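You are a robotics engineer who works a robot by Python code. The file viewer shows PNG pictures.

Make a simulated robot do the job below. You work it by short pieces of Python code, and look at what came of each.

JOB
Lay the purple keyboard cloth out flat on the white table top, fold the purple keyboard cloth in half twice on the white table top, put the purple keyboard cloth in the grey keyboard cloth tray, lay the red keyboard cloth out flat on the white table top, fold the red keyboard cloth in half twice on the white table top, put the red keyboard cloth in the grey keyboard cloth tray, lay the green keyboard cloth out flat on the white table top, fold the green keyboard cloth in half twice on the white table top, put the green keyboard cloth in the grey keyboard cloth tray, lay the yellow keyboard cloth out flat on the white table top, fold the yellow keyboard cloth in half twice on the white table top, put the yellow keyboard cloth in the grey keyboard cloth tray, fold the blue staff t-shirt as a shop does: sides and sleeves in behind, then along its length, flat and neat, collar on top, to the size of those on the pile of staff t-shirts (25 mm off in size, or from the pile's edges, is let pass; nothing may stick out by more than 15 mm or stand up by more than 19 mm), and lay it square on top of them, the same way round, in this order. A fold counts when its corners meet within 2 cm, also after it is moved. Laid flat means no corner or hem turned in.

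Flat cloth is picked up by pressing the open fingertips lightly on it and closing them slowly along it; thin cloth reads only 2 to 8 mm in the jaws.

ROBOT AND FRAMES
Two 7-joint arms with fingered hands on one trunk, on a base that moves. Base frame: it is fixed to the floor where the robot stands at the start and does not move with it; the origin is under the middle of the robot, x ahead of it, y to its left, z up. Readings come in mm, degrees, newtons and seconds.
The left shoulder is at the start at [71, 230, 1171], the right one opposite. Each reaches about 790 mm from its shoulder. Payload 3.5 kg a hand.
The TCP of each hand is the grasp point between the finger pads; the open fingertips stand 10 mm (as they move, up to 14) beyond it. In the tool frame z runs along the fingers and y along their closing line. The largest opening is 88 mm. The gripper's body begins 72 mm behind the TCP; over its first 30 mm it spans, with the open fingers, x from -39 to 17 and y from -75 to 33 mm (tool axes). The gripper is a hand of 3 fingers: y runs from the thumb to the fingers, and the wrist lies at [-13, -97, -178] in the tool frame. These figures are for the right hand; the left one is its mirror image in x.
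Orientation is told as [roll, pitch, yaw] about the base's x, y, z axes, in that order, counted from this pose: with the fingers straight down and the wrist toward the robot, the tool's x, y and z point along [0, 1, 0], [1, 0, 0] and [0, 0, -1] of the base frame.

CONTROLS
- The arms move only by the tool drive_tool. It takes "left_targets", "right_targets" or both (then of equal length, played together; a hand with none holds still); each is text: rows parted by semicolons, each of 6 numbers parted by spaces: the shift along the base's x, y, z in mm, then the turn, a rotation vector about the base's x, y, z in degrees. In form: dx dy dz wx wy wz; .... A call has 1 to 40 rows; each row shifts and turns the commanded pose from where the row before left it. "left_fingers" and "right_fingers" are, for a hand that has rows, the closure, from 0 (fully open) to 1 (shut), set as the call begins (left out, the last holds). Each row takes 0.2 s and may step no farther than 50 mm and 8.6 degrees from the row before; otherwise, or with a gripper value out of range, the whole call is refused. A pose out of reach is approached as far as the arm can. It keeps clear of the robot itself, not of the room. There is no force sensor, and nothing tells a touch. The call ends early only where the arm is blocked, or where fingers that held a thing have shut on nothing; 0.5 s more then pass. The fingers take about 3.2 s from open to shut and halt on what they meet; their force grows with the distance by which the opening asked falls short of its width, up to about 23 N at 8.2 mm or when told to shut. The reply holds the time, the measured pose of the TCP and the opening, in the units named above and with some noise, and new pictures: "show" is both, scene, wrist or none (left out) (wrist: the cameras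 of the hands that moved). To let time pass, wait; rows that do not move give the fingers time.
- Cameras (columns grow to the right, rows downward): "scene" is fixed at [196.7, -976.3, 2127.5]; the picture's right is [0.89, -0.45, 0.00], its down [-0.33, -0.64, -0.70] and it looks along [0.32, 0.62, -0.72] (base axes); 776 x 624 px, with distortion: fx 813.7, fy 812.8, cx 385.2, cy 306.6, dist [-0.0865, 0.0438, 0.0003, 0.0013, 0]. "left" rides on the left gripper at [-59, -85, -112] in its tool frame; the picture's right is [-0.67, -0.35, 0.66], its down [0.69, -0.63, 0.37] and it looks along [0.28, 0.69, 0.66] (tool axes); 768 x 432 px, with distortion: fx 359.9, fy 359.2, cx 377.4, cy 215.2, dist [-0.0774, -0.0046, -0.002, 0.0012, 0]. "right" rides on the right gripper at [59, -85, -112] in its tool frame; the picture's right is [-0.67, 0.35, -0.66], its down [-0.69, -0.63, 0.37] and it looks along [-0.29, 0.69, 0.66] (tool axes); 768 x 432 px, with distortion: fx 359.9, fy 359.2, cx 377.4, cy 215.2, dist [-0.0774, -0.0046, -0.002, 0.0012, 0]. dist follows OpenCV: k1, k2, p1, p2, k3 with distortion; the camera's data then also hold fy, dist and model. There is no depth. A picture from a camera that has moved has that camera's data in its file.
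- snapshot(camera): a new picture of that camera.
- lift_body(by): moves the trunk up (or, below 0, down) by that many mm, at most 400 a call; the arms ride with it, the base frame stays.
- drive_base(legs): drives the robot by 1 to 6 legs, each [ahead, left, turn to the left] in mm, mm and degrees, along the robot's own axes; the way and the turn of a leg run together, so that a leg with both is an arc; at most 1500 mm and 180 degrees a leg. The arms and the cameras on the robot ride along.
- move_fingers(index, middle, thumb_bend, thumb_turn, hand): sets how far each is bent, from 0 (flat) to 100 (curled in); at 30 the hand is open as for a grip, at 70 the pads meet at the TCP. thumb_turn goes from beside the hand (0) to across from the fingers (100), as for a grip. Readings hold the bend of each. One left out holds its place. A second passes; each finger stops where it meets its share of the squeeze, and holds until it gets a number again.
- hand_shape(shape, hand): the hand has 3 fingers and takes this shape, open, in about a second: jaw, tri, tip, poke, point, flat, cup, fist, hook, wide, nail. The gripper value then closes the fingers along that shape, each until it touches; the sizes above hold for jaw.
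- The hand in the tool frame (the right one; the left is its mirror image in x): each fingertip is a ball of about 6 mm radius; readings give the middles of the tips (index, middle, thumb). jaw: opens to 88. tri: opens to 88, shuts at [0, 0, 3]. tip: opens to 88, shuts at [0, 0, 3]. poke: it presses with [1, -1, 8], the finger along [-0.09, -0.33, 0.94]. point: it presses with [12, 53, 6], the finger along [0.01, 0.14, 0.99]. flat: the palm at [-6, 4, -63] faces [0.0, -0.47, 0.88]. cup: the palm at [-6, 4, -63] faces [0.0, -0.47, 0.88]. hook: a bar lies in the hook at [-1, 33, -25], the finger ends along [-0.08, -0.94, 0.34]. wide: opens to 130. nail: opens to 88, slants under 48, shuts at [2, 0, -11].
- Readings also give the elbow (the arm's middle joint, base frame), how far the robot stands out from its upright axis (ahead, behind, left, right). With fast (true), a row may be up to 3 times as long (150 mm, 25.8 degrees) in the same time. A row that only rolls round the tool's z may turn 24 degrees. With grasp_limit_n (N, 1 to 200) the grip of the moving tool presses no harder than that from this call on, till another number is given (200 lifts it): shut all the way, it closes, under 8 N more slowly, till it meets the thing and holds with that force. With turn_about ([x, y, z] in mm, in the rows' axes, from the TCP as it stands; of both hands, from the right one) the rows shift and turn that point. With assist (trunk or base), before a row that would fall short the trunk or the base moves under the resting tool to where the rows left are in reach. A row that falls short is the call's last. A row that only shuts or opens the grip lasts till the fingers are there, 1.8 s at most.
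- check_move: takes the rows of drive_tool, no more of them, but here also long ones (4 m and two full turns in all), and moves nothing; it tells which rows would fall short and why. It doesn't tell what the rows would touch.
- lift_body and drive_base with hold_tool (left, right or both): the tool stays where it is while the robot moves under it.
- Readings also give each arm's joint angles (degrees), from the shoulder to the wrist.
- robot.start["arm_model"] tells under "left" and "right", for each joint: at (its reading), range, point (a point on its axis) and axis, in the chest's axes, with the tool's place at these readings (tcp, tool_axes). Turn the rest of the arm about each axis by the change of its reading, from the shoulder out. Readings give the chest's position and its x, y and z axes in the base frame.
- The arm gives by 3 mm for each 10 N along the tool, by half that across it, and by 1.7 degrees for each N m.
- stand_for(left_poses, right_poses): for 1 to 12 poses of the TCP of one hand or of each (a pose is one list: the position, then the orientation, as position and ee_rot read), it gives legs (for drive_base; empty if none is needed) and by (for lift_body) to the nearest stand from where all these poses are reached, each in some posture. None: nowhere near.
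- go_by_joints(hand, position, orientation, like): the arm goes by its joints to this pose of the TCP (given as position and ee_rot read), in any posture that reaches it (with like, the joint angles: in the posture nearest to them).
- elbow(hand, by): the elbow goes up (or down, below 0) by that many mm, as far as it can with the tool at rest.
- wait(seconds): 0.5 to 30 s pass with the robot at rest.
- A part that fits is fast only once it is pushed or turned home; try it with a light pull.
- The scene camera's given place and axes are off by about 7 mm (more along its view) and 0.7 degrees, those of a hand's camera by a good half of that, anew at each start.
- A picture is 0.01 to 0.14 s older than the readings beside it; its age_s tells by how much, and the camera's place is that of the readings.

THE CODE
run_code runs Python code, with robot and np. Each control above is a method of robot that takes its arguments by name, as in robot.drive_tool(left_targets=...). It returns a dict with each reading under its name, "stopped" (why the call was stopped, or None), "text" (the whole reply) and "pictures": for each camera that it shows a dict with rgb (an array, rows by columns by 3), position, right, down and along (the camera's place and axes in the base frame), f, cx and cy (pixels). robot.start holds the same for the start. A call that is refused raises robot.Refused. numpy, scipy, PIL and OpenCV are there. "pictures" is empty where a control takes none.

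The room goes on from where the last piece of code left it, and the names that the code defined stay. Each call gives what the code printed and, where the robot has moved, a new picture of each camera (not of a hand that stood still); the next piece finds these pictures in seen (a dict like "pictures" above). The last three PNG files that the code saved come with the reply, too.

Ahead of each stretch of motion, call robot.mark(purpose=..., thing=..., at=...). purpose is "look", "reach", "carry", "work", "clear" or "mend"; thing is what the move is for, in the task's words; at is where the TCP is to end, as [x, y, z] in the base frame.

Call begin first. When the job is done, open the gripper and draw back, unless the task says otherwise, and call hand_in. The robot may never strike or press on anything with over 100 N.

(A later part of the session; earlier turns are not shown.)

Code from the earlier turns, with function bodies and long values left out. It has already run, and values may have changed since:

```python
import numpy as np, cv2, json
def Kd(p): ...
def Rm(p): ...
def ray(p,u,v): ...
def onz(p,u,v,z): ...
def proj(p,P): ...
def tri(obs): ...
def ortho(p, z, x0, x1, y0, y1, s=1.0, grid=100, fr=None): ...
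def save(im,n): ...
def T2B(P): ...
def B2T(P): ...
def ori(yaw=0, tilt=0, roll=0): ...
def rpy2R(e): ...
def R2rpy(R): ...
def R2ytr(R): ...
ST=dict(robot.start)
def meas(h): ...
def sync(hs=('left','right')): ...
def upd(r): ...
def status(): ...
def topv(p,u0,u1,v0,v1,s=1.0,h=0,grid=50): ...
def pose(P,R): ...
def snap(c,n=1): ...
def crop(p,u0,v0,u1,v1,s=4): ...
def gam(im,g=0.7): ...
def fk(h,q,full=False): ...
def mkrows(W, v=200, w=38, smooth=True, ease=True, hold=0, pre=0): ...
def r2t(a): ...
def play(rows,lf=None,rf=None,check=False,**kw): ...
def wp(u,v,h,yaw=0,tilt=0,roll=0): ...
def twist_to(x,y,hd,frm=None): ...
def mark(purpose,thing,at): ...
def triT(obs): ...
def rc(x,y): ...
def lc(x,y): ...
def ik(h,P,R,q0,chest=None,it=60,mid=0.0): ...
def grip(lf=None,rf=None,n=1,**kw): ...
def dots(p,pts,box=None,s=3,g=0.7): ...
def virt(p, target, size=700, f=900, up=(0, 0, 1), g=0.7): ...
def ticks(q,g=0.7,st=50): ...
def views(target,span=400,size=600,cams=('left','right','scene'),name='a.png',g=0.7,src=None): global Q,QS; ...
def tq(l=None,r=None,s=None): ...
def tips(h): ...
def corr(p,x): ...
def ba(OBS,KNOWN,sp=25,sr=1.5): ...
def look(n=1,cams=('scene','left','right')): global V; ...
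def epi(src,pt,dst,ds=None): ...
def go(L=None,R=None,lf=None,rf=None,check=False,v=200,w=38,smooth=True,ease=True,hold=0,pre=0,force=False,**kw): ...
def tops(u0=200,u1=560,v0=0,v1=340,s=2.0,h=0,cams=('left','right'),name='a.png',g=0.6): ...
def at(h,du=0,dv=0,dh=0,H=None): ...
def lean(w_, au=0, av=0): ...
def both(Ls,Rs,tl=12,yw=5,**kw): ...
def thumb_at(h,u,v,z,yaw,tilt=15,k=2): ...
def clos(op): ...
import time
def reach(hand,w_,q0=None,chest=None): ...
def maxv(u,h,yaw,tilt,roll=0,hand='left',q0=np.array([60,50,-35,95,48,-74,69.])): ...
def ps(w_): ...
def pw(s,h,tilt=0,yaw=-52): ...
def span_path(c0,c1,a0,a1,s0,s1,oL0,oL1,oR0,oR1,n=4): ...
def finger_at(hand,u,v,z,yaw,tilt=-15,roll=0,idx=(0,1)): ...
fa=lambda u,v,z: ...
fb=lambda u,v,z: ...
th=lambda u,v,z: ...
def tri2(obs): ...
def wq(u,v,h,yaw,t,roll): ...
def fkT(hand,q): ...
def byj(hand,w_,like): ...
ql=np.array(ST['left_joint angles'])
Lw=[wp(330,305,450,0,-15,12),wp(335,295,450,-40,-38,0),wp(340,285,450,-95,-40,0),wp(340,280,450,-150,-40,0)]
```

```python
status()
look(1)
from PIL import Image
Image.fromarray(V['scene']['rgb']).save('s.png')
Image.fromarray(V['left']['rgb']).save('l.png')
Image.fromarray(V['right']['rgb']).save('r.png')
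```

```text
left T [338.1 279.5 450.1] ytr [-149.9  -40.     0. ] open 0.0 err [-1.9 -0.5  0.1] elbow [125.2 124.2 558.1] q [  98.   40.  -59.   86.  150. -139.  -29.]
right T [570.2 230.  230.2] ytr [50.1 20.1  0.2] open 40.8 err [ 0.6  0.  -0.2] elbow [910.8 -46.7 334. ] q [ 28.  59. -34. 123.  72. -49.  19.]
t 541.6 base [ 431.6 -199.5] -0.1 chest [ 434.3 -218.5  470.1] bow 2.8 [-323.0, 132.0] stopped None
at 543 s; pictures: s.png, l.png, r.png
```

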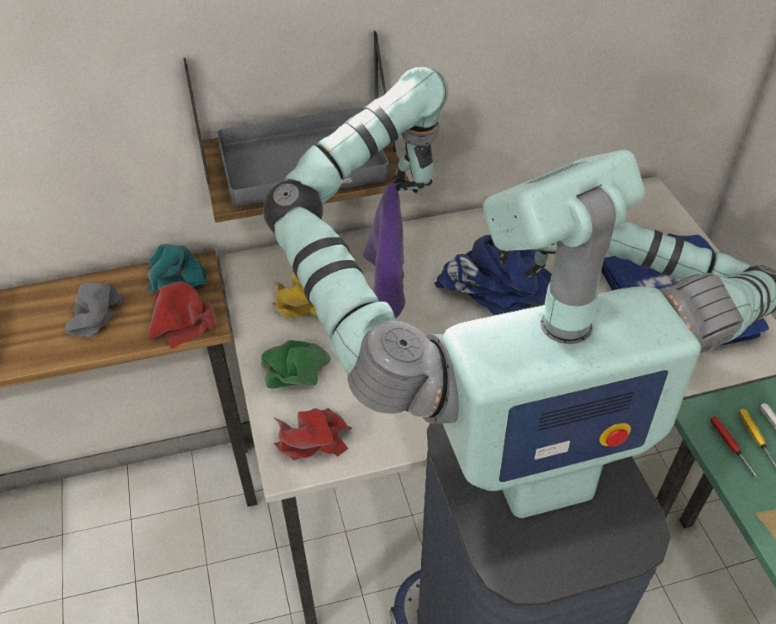

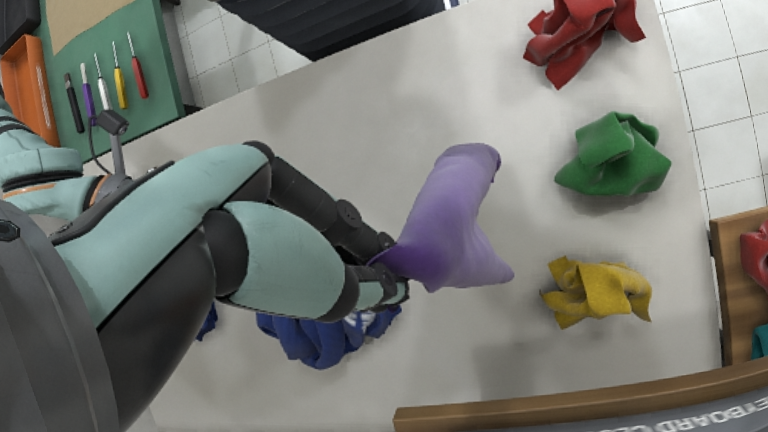

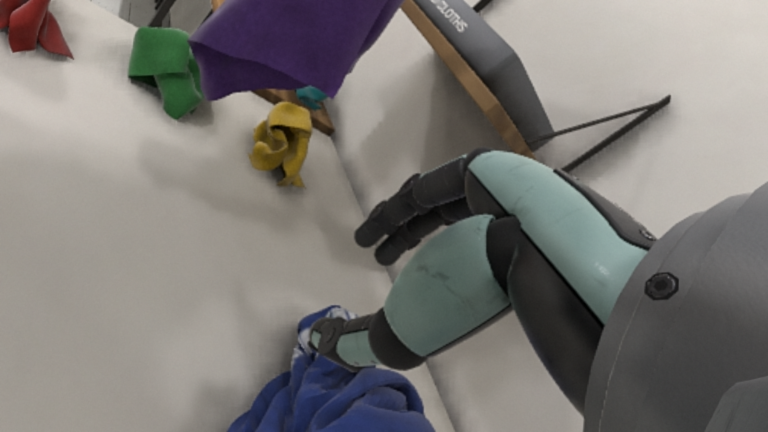

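```python
import time
L=[wp(340,280,455,-180,-35),wp(340,280,460,-215,-25)]
R=[wp(565,230,240,50,20,10),wp(560,225,250,45,20,20)]
print(go(L=L,R=R,check=True))
for y,t in ((-200,-30),(-215,-25),(-230,-20),(-240,-20),(-240,-40),(-215,-40)):
    q,e=ik('left',*wp(340,280,460,y,t),np.array([98,40,-59,86,150,-139,-29.])) if True else (None,None)
    print(y,t,np.round(q),np.round(e,1))
```

```text
10 rows: left hand would fall short: row 8, 9 (row 8: joint 5 at its end (1 is at the shoulder); short by 2.0 mm and 4.0 degrees; another posture of the arm reaches the last pose; with assist the robot looks for a place from which the rows are in reach)
False
-200 -30 [ 105.   44.  -70.   80.  162. -137.  -86.] 8.8
-215 -25 [ 115.   43.  -86.   76.  162. -133. -109.] 40.3
-230 -20 [ 121.   40.  -96.   72.  162. -135. -127.] 65.2
-240 -20 [ 121.   41.  -96.   74.  162. -134. -137.] 47.4
-240 -40 [  88.   43.  -43.   90.  162. -159. -104.] 0.5
-215 -40 [  88.   41.  -43.   91.  162. -160.  -76.] 0.3
at 543 s; pictures: scene
```

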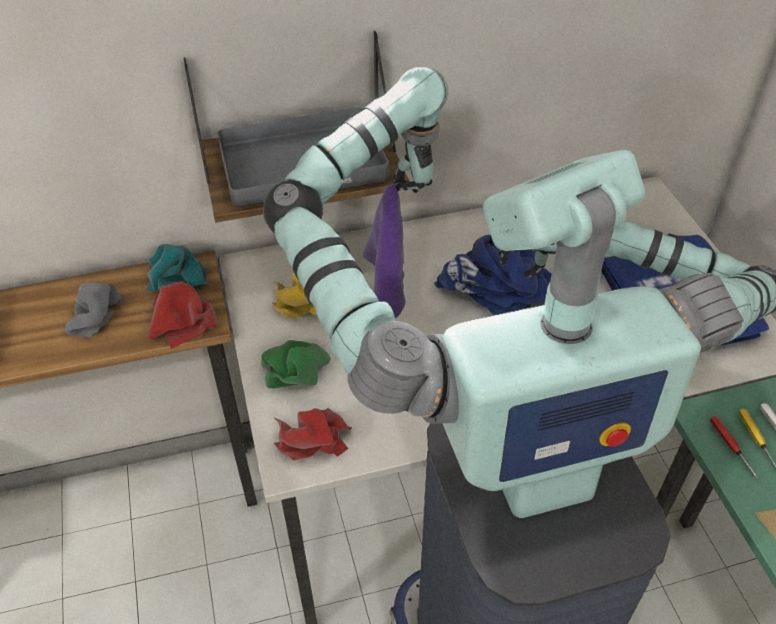

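```python
L=[wp(340,280,455,-185,-40),wp(340,280,460,-220,-40)]
R=[wp(570,225,240,48,20,12),wp(570,220,250,45,20,25)]
if go(L=L,R=R,check=True):
    mark('reach','second corner of the purple keyboard cloth',(570,220,250))
    go(L=L,R=R)
    time.sleep(1.5); look(1); status()
    views((340,280,280),450,size=600)
```

```text
11 rows: every row is in reach
left T [338.1 280.  460.3] ytr [140.5 -39.8   0.3] open 0.0 err [-1.9 -0.   0.3] elbow [ 86.9 112.1 553. ] q [  95.   48.  -54.   91.  154. -139.  -99.]
right T [571.1 220.1 250. ] ytr [44.7 20.1 24.9] open 40.8 err [ 1.1  0.1 -0. ] elbow [917.5 -44.3 347. ] q [ 30.  62. -32. 114. 109. -47.   4.]
t 546.1 base [ 431.6 -199.5] -0.1 chest [ 434.2 -218.2  468.7] bow 2.8 [-323.0, 132.0] stopped None
at 547 s; pictures: scene, right, left, a.png
```

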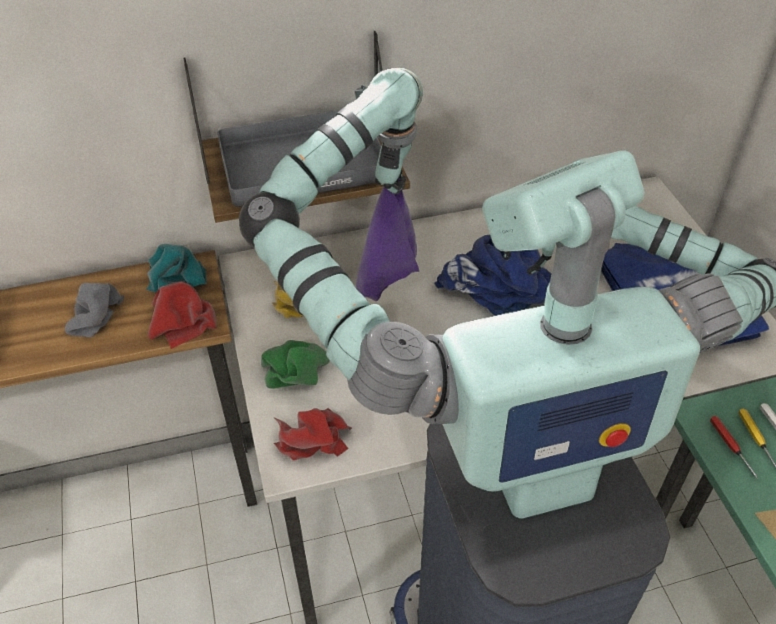

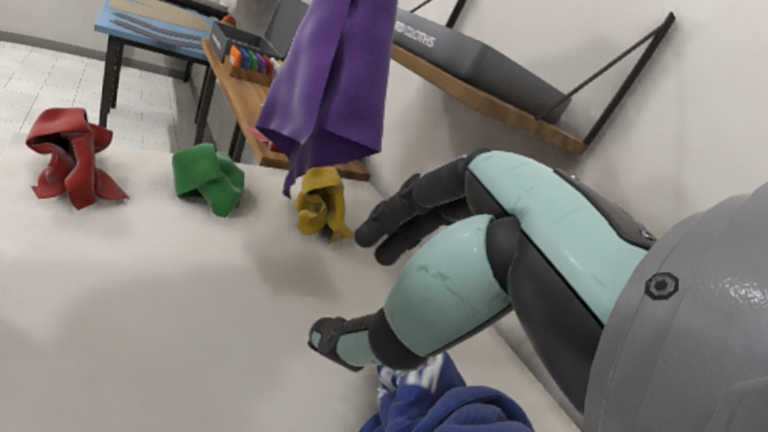

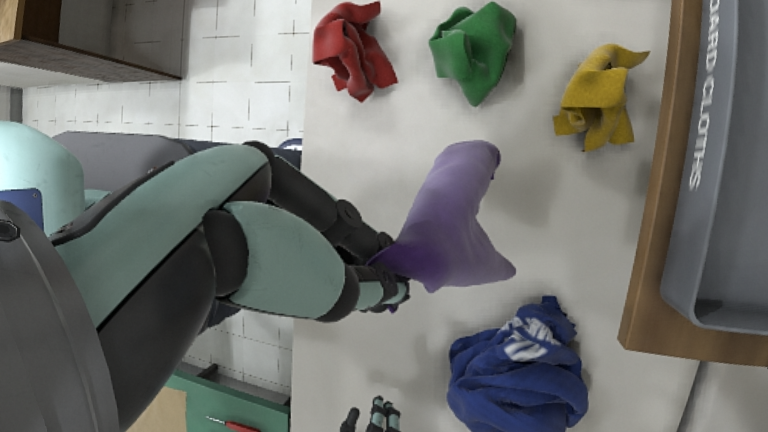

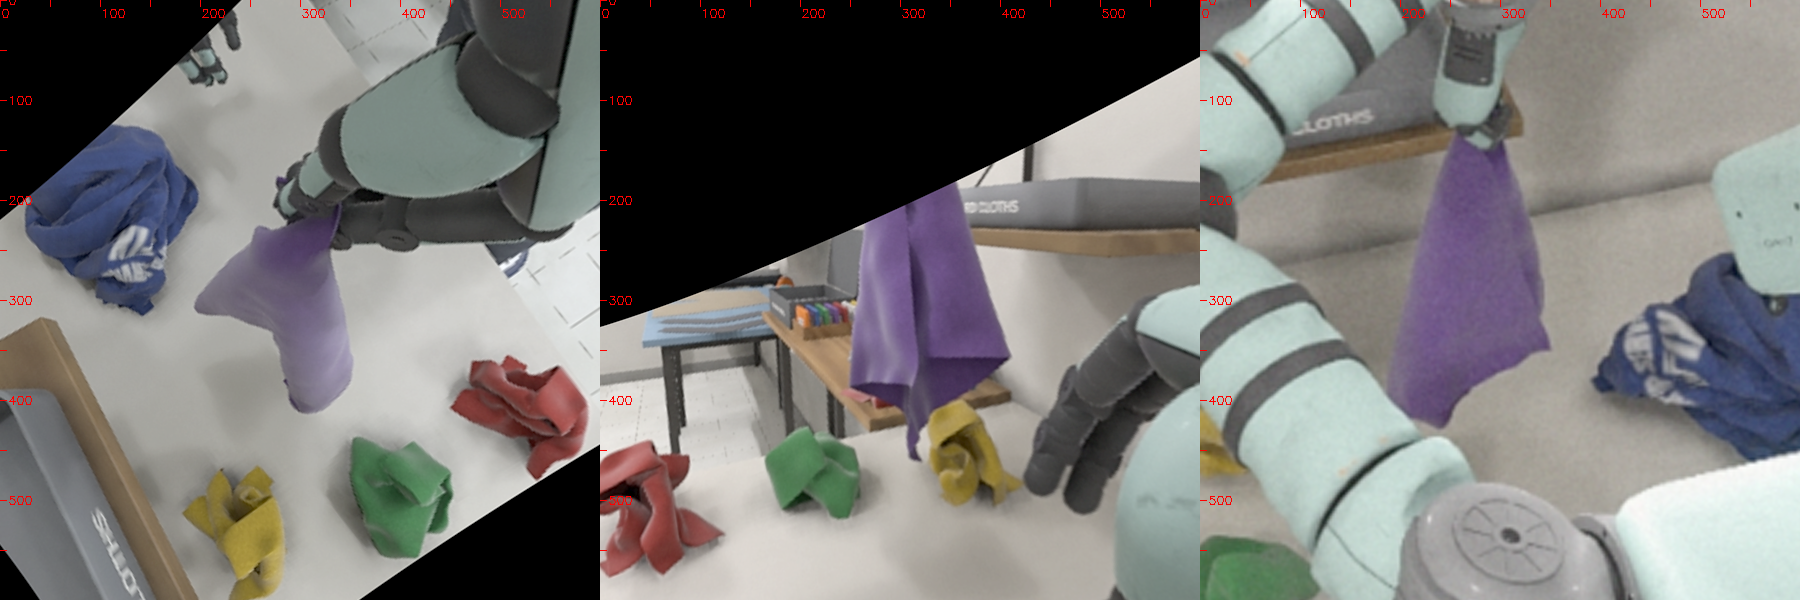

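```python
look(3)
views((340,280,230),260,size=750,cams=('right','scene'),g=0.55)
views((340,280,260),260,size=750,cams=('left',),g=0.55,name='b.png')
```

```text
at 547 s; pictures: a.png, b.png
```

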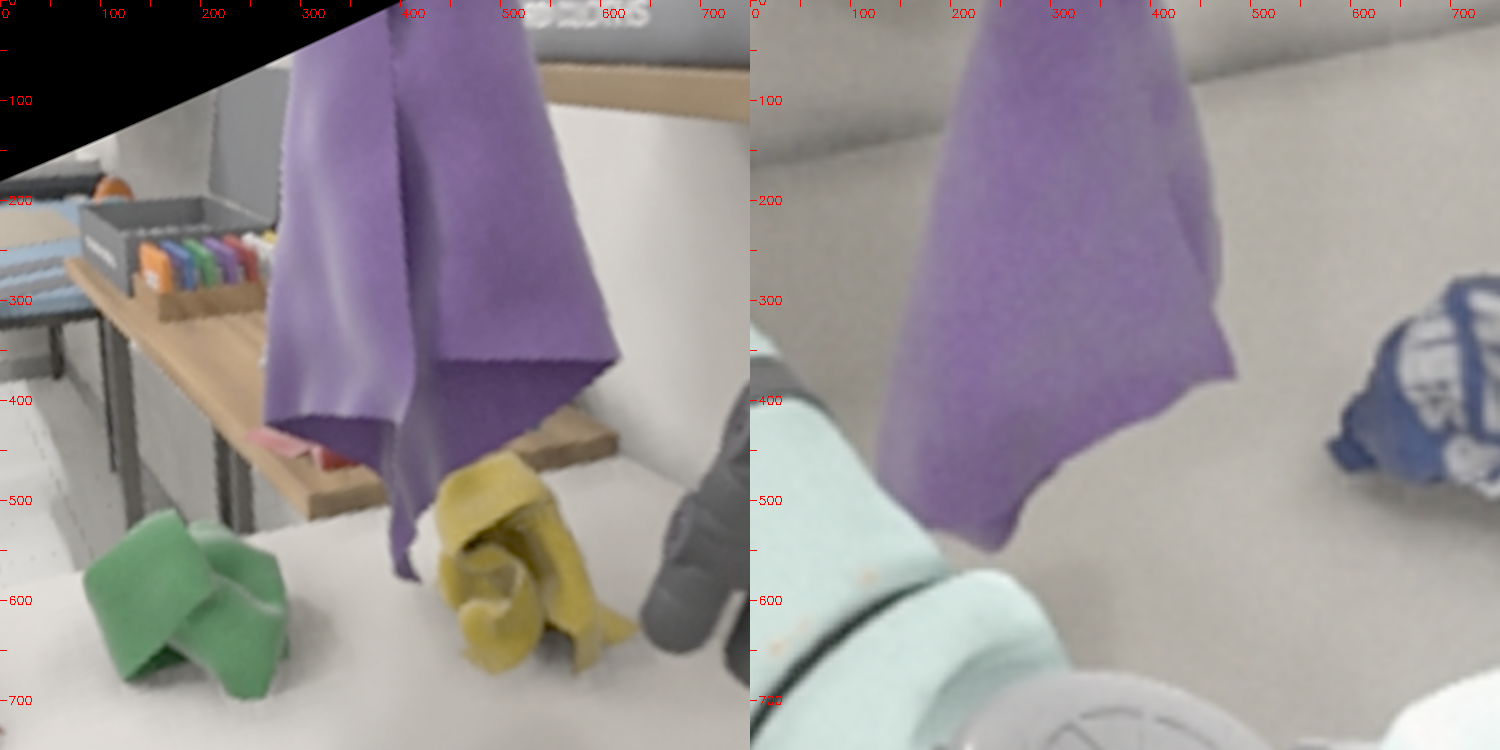

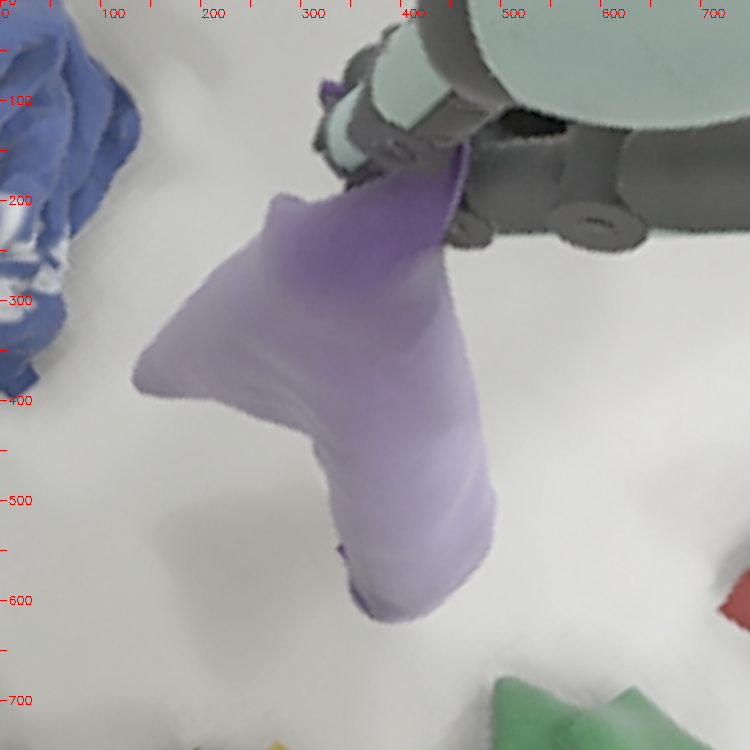

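```python
views((340,280,230),260,size=750,cams=('left','right','scene'),g=0.55)
print(tq(r=(405,420),s=(485,378)))
print(tq(r=(620,358),s=(470,260)))
print(tq(r=(620,358),s=(485,378)))
print(tq(r=(418,580),s=(245,550)))
```

```text
(array([377.4, 271.9, 226.6]), [0.6, 0.6])
(array([392.2, 335.1, 235.5]), [10.0, 10.0])
(array([393.5, 315.9, 223.4]), [30.8, 30.8])
(array([300.8, 317.5, 120.1]), [2.4, 2.4])
at 547 s; pictures: none, as the robot has not moved
```

```python
q0=np.array(ST['left']['joints']) if 'left' in ST and isinstance(ST['left'],dict) and 'joints' in ST['left'] else np.array([95,48,-54,91,154,-139,-99.])
q=q0.copy()
for P in [(320,300,420,-230,-40),(270,350,320,-240,-40),(245,380,270,-240,-40),(245,330,215,-240,-40),(245,250,148,-240,-40),(245,170,80,-240,-40),(245,100,24,-240,-40)]:
    q,e=ik('left',*wp(*P),q); print(P,np.round(q),round(float(e),1))
R=[wp(510,250,262,25,10,50),wp(440,274,258,5,0,70)]
if go(R=R,check=True):
    mark('reach','second corner of the purple keyboard cloth',(367,272,238))
    go(R=R,rf=clos(36)); time.sleep(0.5); look(2); status()
    views((372,280,235),160,size=600,g=0.55)
```

```text
(320, 300, 420, -230, -40) [  85.   46.  -48.   90.  147. -143. -112.] 0.1
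(270, 350, 320, -240, -40) [  67.   38.  -33.   81.  128. -148. -137.] 0.1
(245, 380, 270, -240, -40) [  61.   30.  -22.   71.  110. -147. -151.] 0.0
(245, 330, 215, -240, -40) [  48.   32.  -23.   86.  108. -145. -147.] 0.5
(245, 250, 148, -240, -40) [  31.   32.  -23.  104.  101. -142. -145.] 0.1
(245, 170, 80, -240, -40) [  13.   28.  -22.  114.   84. -135. -153.] 0.1
(245, 100, 24, -240, -40) [  -2.   26.  -24.  118.   66. -123. -165.] 0.5
9 rows: every row is in reach
left T [337.3 279.7 460.4] ytr [140.6 -39.8   0.3] open 0.0 err [-2.7 -0.3  0.4] elbow [ 86.9 112.1 553. ] q [  95.   48.  -54.   92.  154. -139.  -99.]
right T [440.4 273.8 257.5] ytr [ 4.9 -0.2 70. ] open 35.8 err [ 0.4 -0.2 -0.5] elbow [829.2  -3.5 273. ] q [ 34.  39. -40. 106.  67. -31.  76.]
t 549.7 base [ 431.6 -199.5] -0.1 chest [ 433.4 -218.2  468.7] bow 2.8 [-323.0, 132.0] stopped None
at 550 s; pictures: scene, right, a.png
```

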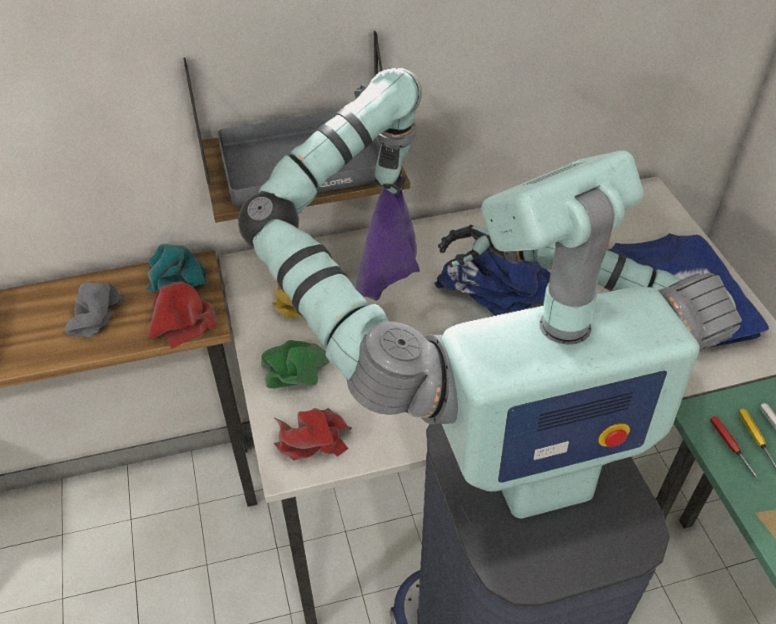

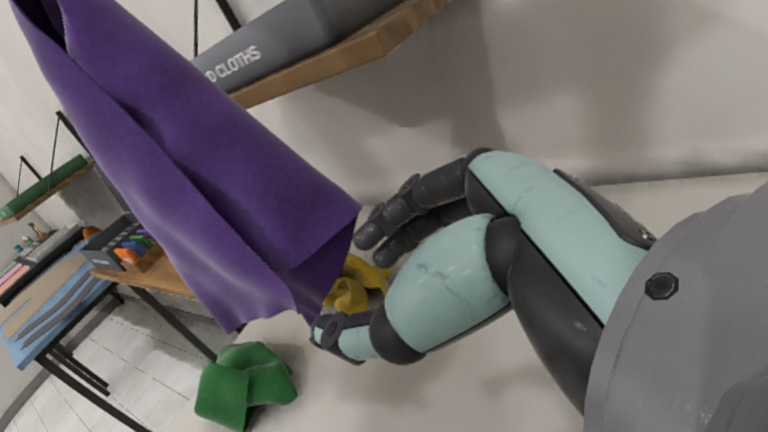

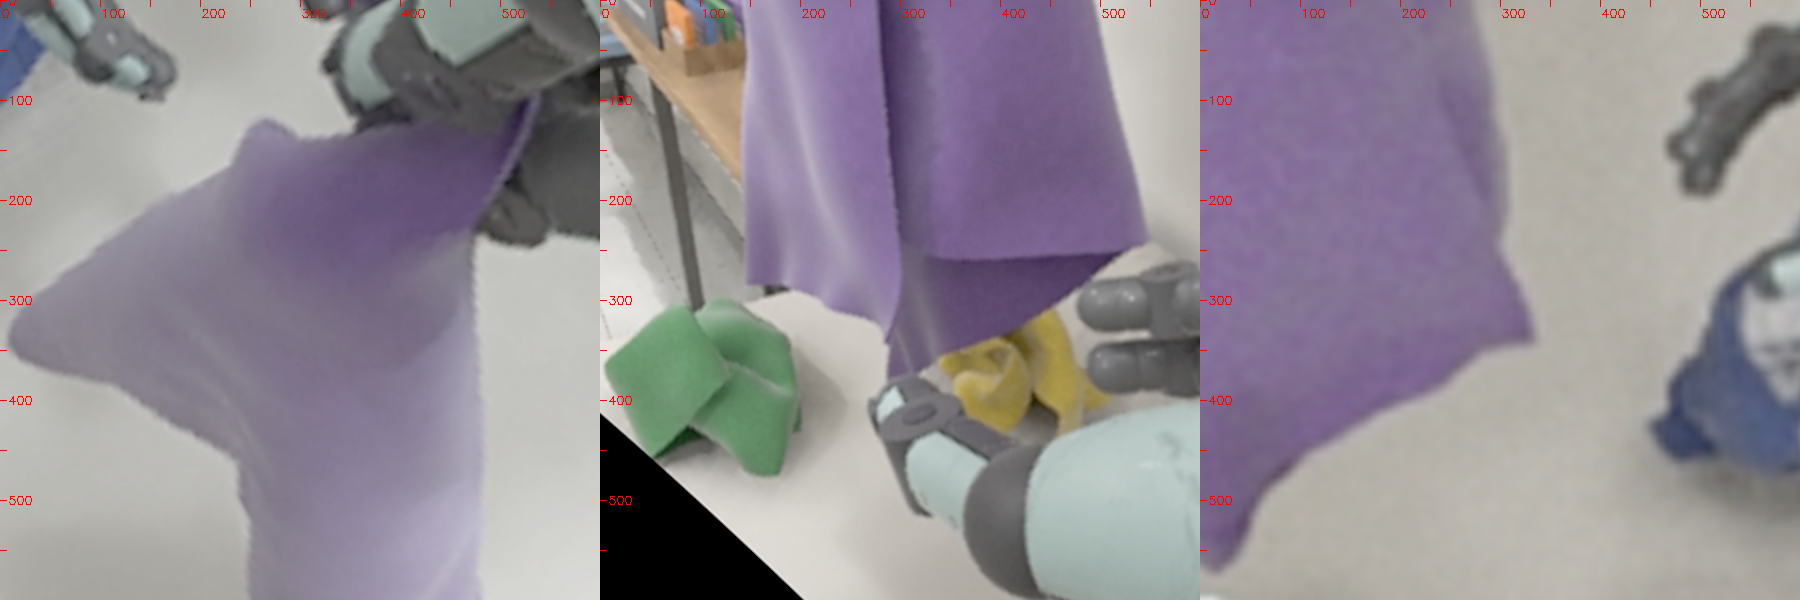

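```python
print(tq(r=(287,340),s=(333,342)))
print(tq(r=(297,265),s=(298,245)))
print(tq(r=(255,316),s=(280,350)))
print(tq(r=(222,305),s=(245,382)))
print(tq(r=(546,242),l=(10,340)))
print(tips('right'))
```

```text
(array([378.1, 272. , 226.9]), [1.5, 1.5])
(array([372.9, 281. , 249.3]), [3.5, 3.5])
(array([363.3, 270.6, 227.7]), [0.0, 0.0])
(array([351.5, 265.1, 225.4]), [0.7, 0.7])
(array([386. , 353.7, 241.1]), [1.7, 1.7])
[[434.1 297.  260.9]
 [438.4 298.2 247.8]
 [438.7 248.3 257.1]]
at 550 s; pictures: none, as the robot has not moved
```

```python
R=[wp(400,275,250,8,0,70),wp(367,274,240,10,0,70)]
go(R=R,rf=clos(30),v=100); look(2); status()
views((370,275,238),110,size=600,g=0.55)
```

```text
left T [337.2 279.9 460.3] ytr [140.6 -39.8   0.3] open 0.0 err [-2.8 -0.1  0.3] elbow [ 85.9 111.9 553. ] q [  95.   48.  -54.   92.  154. -139.  -99.]
right T [367.5 273.8 239.1] ytr [ 9.8 -0.4 69.6] open 28.4 err [ 0.5 -0.2 -0.9] elbow [776.   26.3 265. ] q [ 39.  29. -46.  97.  66. -30.  73.]
t 551.3 base [ 431.6 -199.5] -0.1 chest [ 433.3 -217.9  468.7] bow 2.8 [-323.0, 132.0] stopped None
at 552 s; pictures: scene, right, a.png
```

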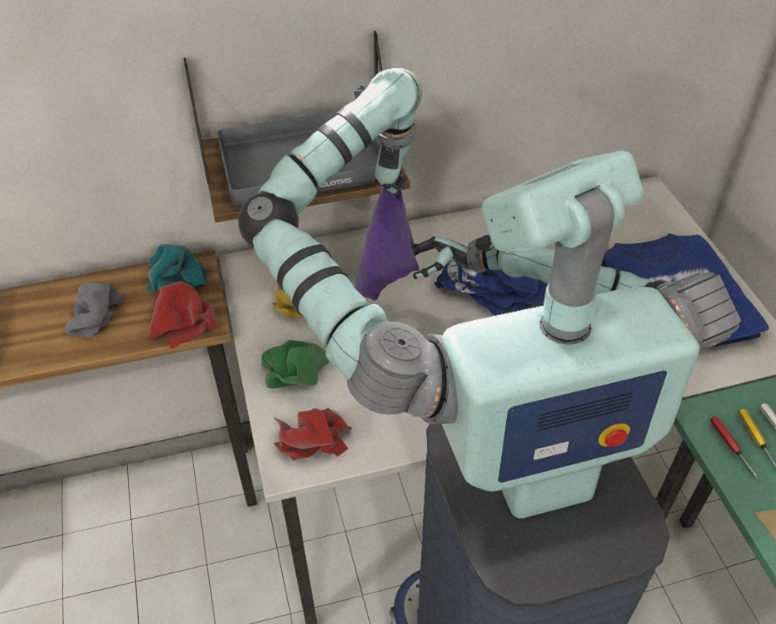

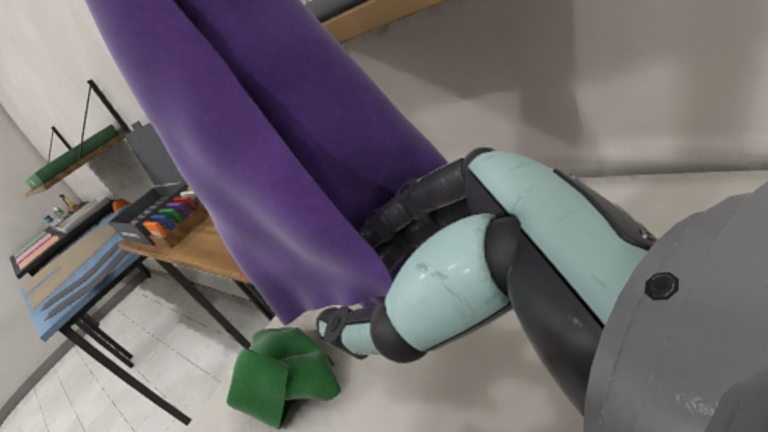

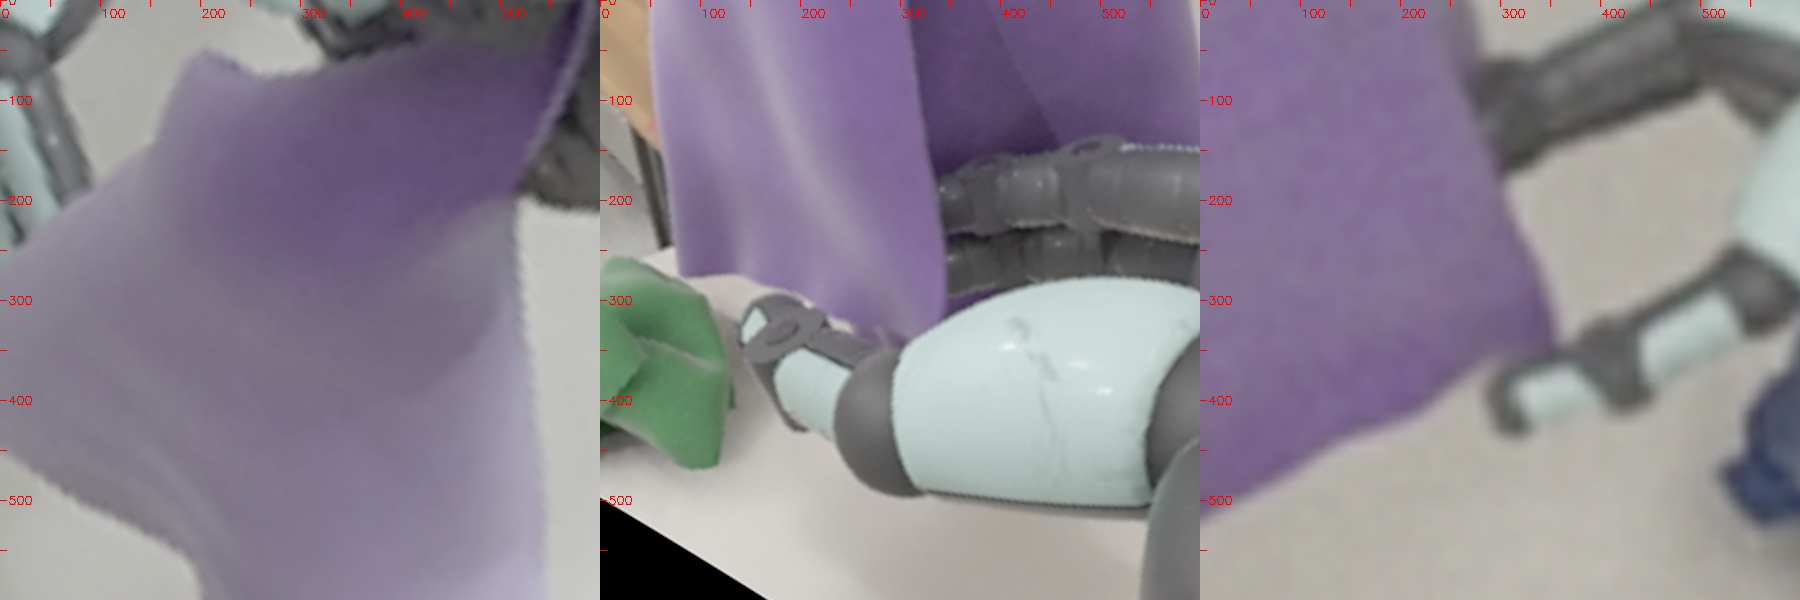

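```python
grip(rf=1.0); look(2); status()
views((370,275,238),110,size=600,g=0.55,cams=('right','scene'))
P=span_path((352,277,350),(350,370,320),83,0,223,205,(-220,-40,0),(-240,-40,0),(10,0,70),(0,10,20),n=4)
for a,b in zip(*P): print(ps(a),ps(b))
```

```text
left T [337.1 279.9 460.3] ytr [140.6 -39.8   0.3] open 0.0 err [-2.9 -0.1  0.3] elbow [ 85.9 111.9 553. ] q [  95.   48.  -54.   92.  154. -139.  -99.]
right T [367.2 274.3 239.4] ytr [ 9.8 -0.4 69.6] open 0.0 err [ 0.2  0.3 -0.6] elbow [775.1  26.  265. ] q [ 39.  29. -46.  97.  66. -31.  73.]
t 554.1 base [ 431.6 -199.5] -0.1 chest [ 433.2 -217.9  468.7] bow 2.8 [-323.0, 132.0] stopped None
[712.6784222026718, 76.42695542452805, 1219.1848993928375, 0.0, 40.00000000000003, -146.79999999999998] [812.2652312277881, 55.62218708208533, 1025.8151006071628, 57.5, -2.4999999999999973, 85.7]
[688.2921948405371, 105.27344427384384, 1185.9003451590838, 0.0, 40.00000000000001, -151.8] [845.1816576118042, 72.49752786202976, 1044.0996548409162, 45.00000000000001, -4.999999999999995, 83.20000000000002]
[675.1166661886546, 131.77789614148566, 1144.6119862302608, 0.0, 40.00000000000001, -156.79999999999998] [866.8873852855685, 91.71490562364798, 1070.3880137697392, 32.50000000000001, -7.499999999999991, 80.69999999999999]
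[674.9332178999796, 155.56816101098048, 1100.0, 0.0, 40.00000000000001, -161.79999999999998] [875.601032596125, 113.64647038341343, 1100.0, 20.00000000000001, -9.99999999999999, 78.19999999999999]
at 555 s; pictures: scene, right, a.png
```

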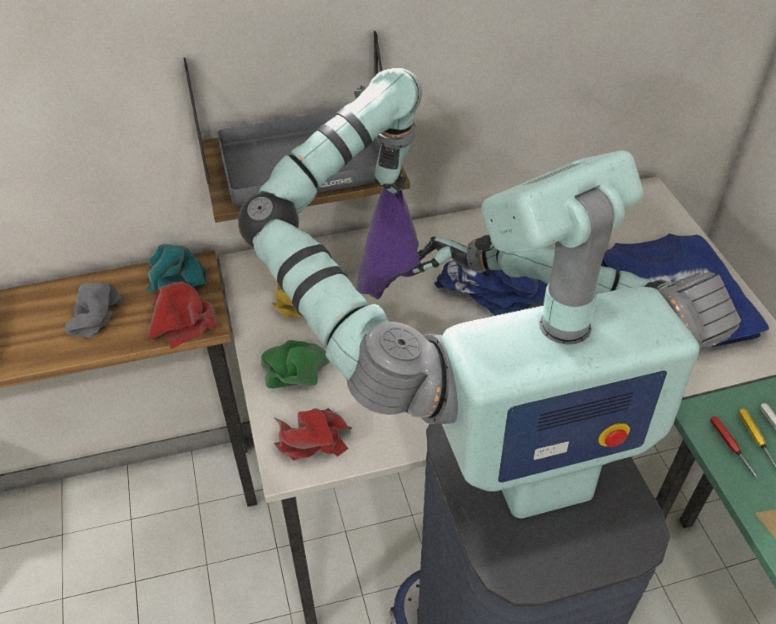

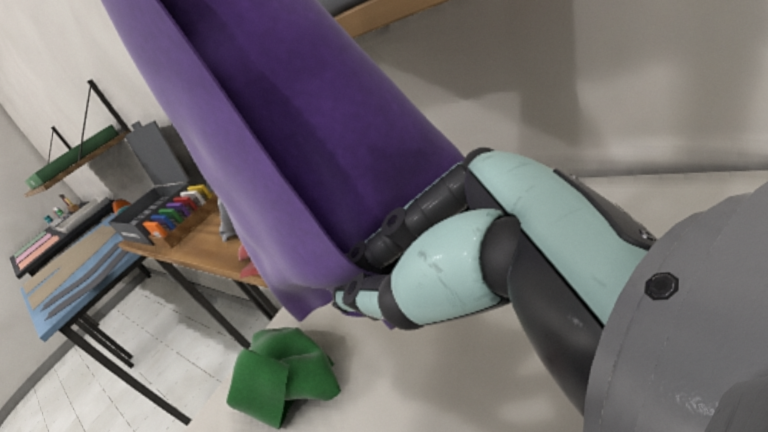

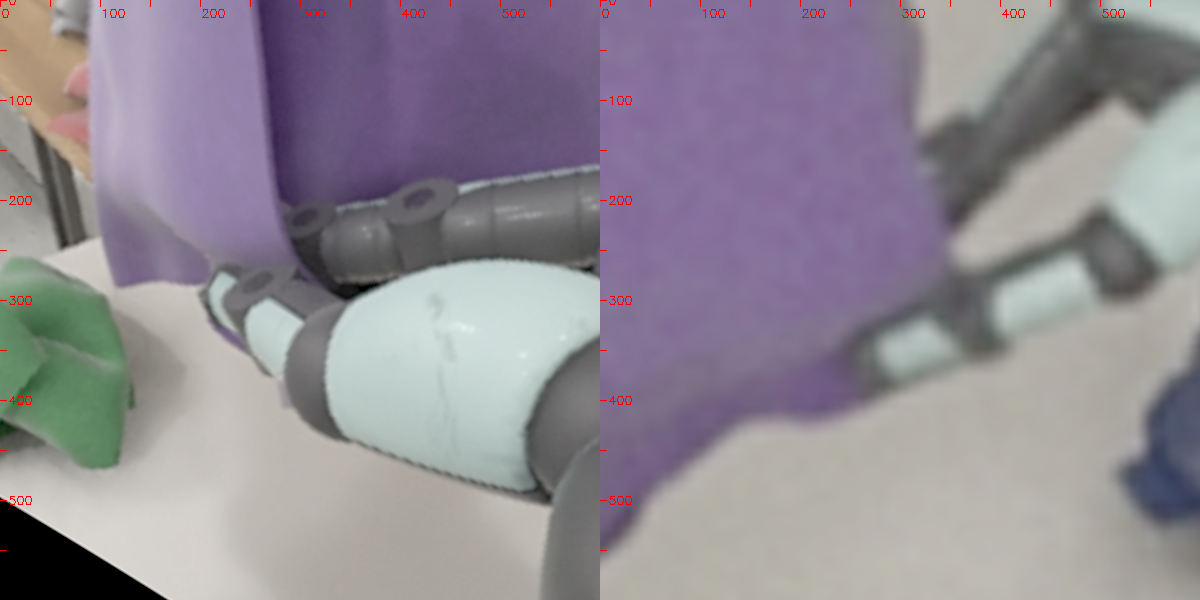

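```python
L,R=span_path((352,277,350),(345,330,335),83,0,223,216,(-220,-40,0),(-225,-50,0),(10,0,70),(0,10,20),n=4)
if go(L=L,R=R,check=True):
    mark('work','spread the purple keyboard cloth',(453,330,335))
    go(L=L,R=R,v=150); time.sleep(1.0); look(2); status()
    views((345,330,200),450,size=600,g=0.6)
```

```text
8 rows: every row is in reach
left T [234.5 329.  334.4] ytr [135.3 -49.9   0.4] open 0.0 err [-2.5 -1.  -0.6] elbow [ 20.   70.6 401. ] q [  59.   50.  -30.   97.  122. -132. -129.]
right T [451.3 330.2 335.3] ytr [-0.2 10.  20. ] open 0.0 err [-1.7  0.2  0.3] elbow [779.1 104.5 390. ] q [ 65.  37. -47. 108.  64. -93. 105.]
t 558.4 base [ 431.6 -199.5] -0.1 chest [ 432.5 -217.7  468.7] bow 2.9 [-323.0, 132.0] stopped None
at 560 s; pictures: scene, right, left, a.png
```

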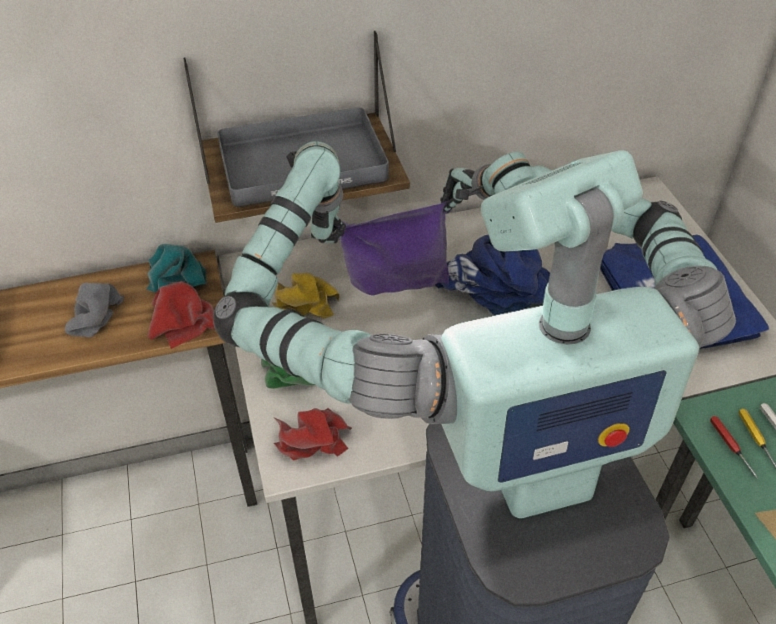

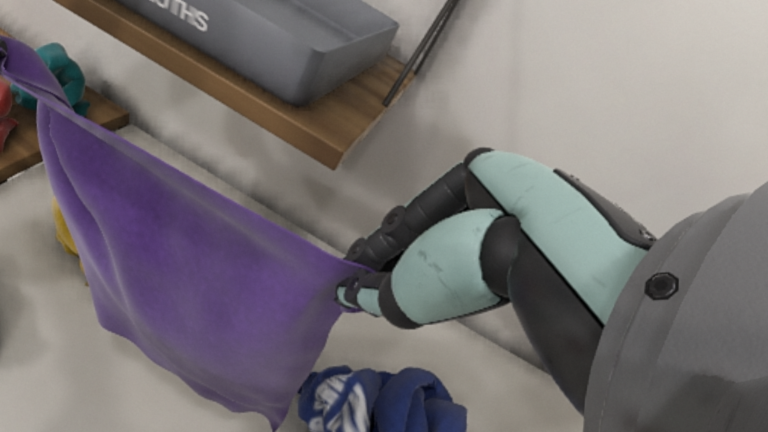

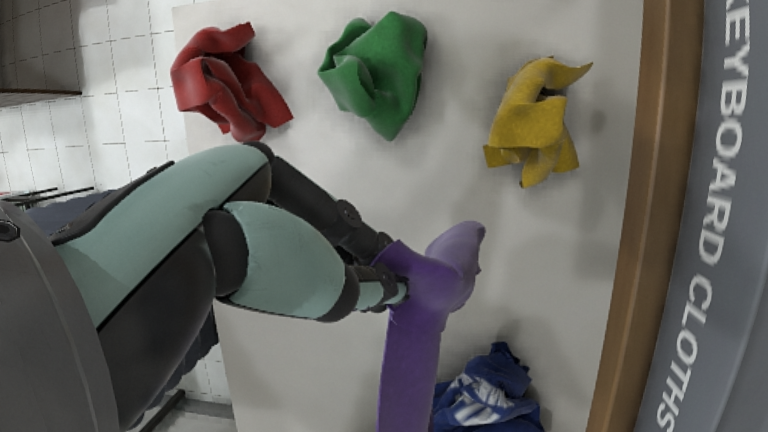

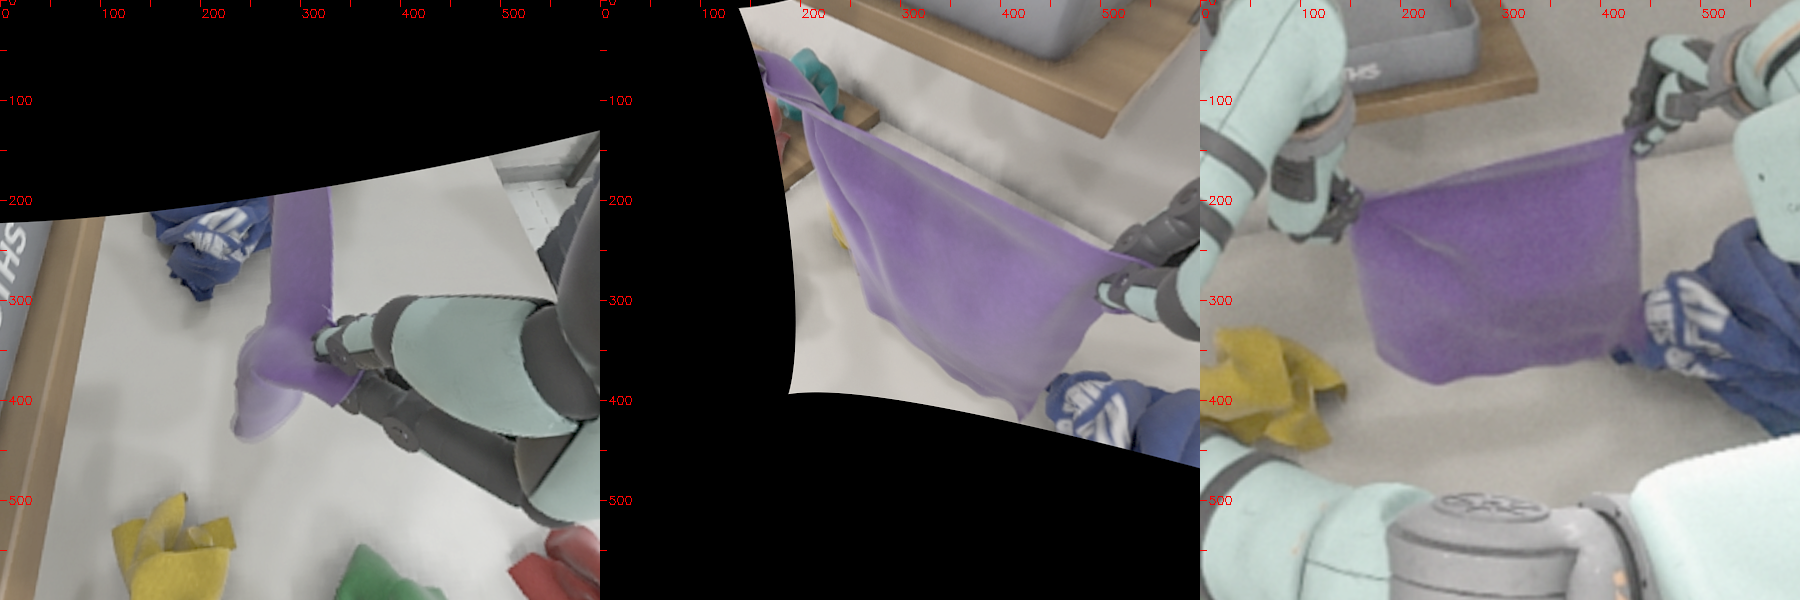

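```python
from scipy.spatial.transform import Rotation as Rot
w=wp(237,330,335,-225,-50); print(type(w),w)
q0=np.array([59,50,-30,97,122,-132,-129.])
for nm,j in enumerate(robot.start['arm_model']['left']['joints'] if 'joints' in robot.start['arm_model']['left'] else []): print(nm,j['range'])
for (y,t,r) in [(-200,-40,0),(-180,-30,0),(-180,-30,30),(-180,-30,50),(-180,-15,50),(-180,-15,70),(-180,0,60),(-190,-20,60)]:
    W=wp(237,270,335,y,t,r)
    q,e=ik('left',*W,q0)
    M=W[1] if isinstance(W[1],np.ndarray) else W[1].as_matrix()
    print((y,t,r),np.round(q),round(float(e),1),'x,y,z',np.round(M.T,2).tolist())
```

```text
<class 'tuple'> (array([ 656.5,  118.6, 1115. ]), array([[ 0.5, -0.5,  0.6],
       [-0.8, -0.4,  0.4],
       [ 0. , -0.8, -0.6]]))
(-200, -40, 0) [  69.   58.  -47.  107.  134. -130.  -92.] 0.0 x,y,z [[0.85, -0.53, 0.0], [-0.4, -0.65, -0.64], [0.34, 0.55, -0.77]]
(-180, -30, 0) [  79.   56.  -58.   97.  145. -130.  -74.] 0.0 x,y,z [[0.98, -0.2, 0.0], [-0.18, -0.85, -0.5], [0.1, 0.49, -0.87]]
(-180, -30, 30) [  61.   58.  -37.   95.  148. -124. -104.] 0.2 x,y,z [[0.8, -0.42, 0.43], [-0.18, -0.85, -0.5], [0.58, 0.32, -0.75]]
(-180, -30, 50) [  54.   56.  -29.   88.  157. -124. -122.] 0.0 x,y,z [[0.55, -0.51, 0.66], [-0.18, -0.85, -0.5], [0.82, 0.16, -0.56]]
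(-180, -15, 50) [  63.   55.  -41.   75.  162. -134. -114.] 64.4 x,y,z [[0.59, -0.33, 0.74], [-0.2, -0.95, -0.26], [0.78, 0.01, -0.62]]
(-180, -15, 70) [  63.   56.  -44.   64.  162. -140. -128.] 162.1 x,y,z [[0.29, -0.31, 0.91], [-0.2, -0.95, -0.26], [0.94, -0.11, -0.33]]
(-180, 0, 60) [ 143.   21. -145.   36.  162. -162. -107.] 656.1 x,y,z [[0.49, -0.1, 0.87], [-0.2, -0.98, 0.0], [0.85, -0.18, -0.5]]
(-190, -20, 60) [  73.   58.  -59.   65.  162. -139. -135.] 148.6 x,y,z [[0.35, -0.46, 0.81], [-0.35, -0.87, -0.34], [0.87, -0.16, -0.47]]
at 560 s; pictures: none, as the robot has not moved
```

```python
L=[wp(240,300,335,-200,-40,25),wp(241,285,335,-180,-30,50)]
R=[wp(452,300,335,0,10,20),wp(452,285,335,0,10,20)]
if go(L=L,R=R,check=True):
    go(L=L,R=R,w=42); time.sleep(1.0); look(2); status()
    views((345,285,200),450,size=600,g=0.6)
```

```text
7 rows: every row is in reach
left T [237.5 284.7 335.5] ytr [179.9 -30.   49.8] open 0.0 err [-3.5 -0.3  0.5] elbow [ -2.   53.7 407. ] q [  57.   55.  -31.   84.  157. -125. -124.]
right T [451.9 284.6 335. ] ytr [-0.1  9.9 19.6] open 0.0 err [-0.1 -0.4  0. ] elbow [789.3  99.5 386. ] q [  64.   38.  -48.  118.   66. -102.  114.]
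t 563.6 base [ 431.6 -199.5] -0.1 chest [ 432.4 -217.8  468.7] bow 2.9 [-323.0, 132.0] stopped None
at 565 s; pictures: scene, right, left, a.png
```

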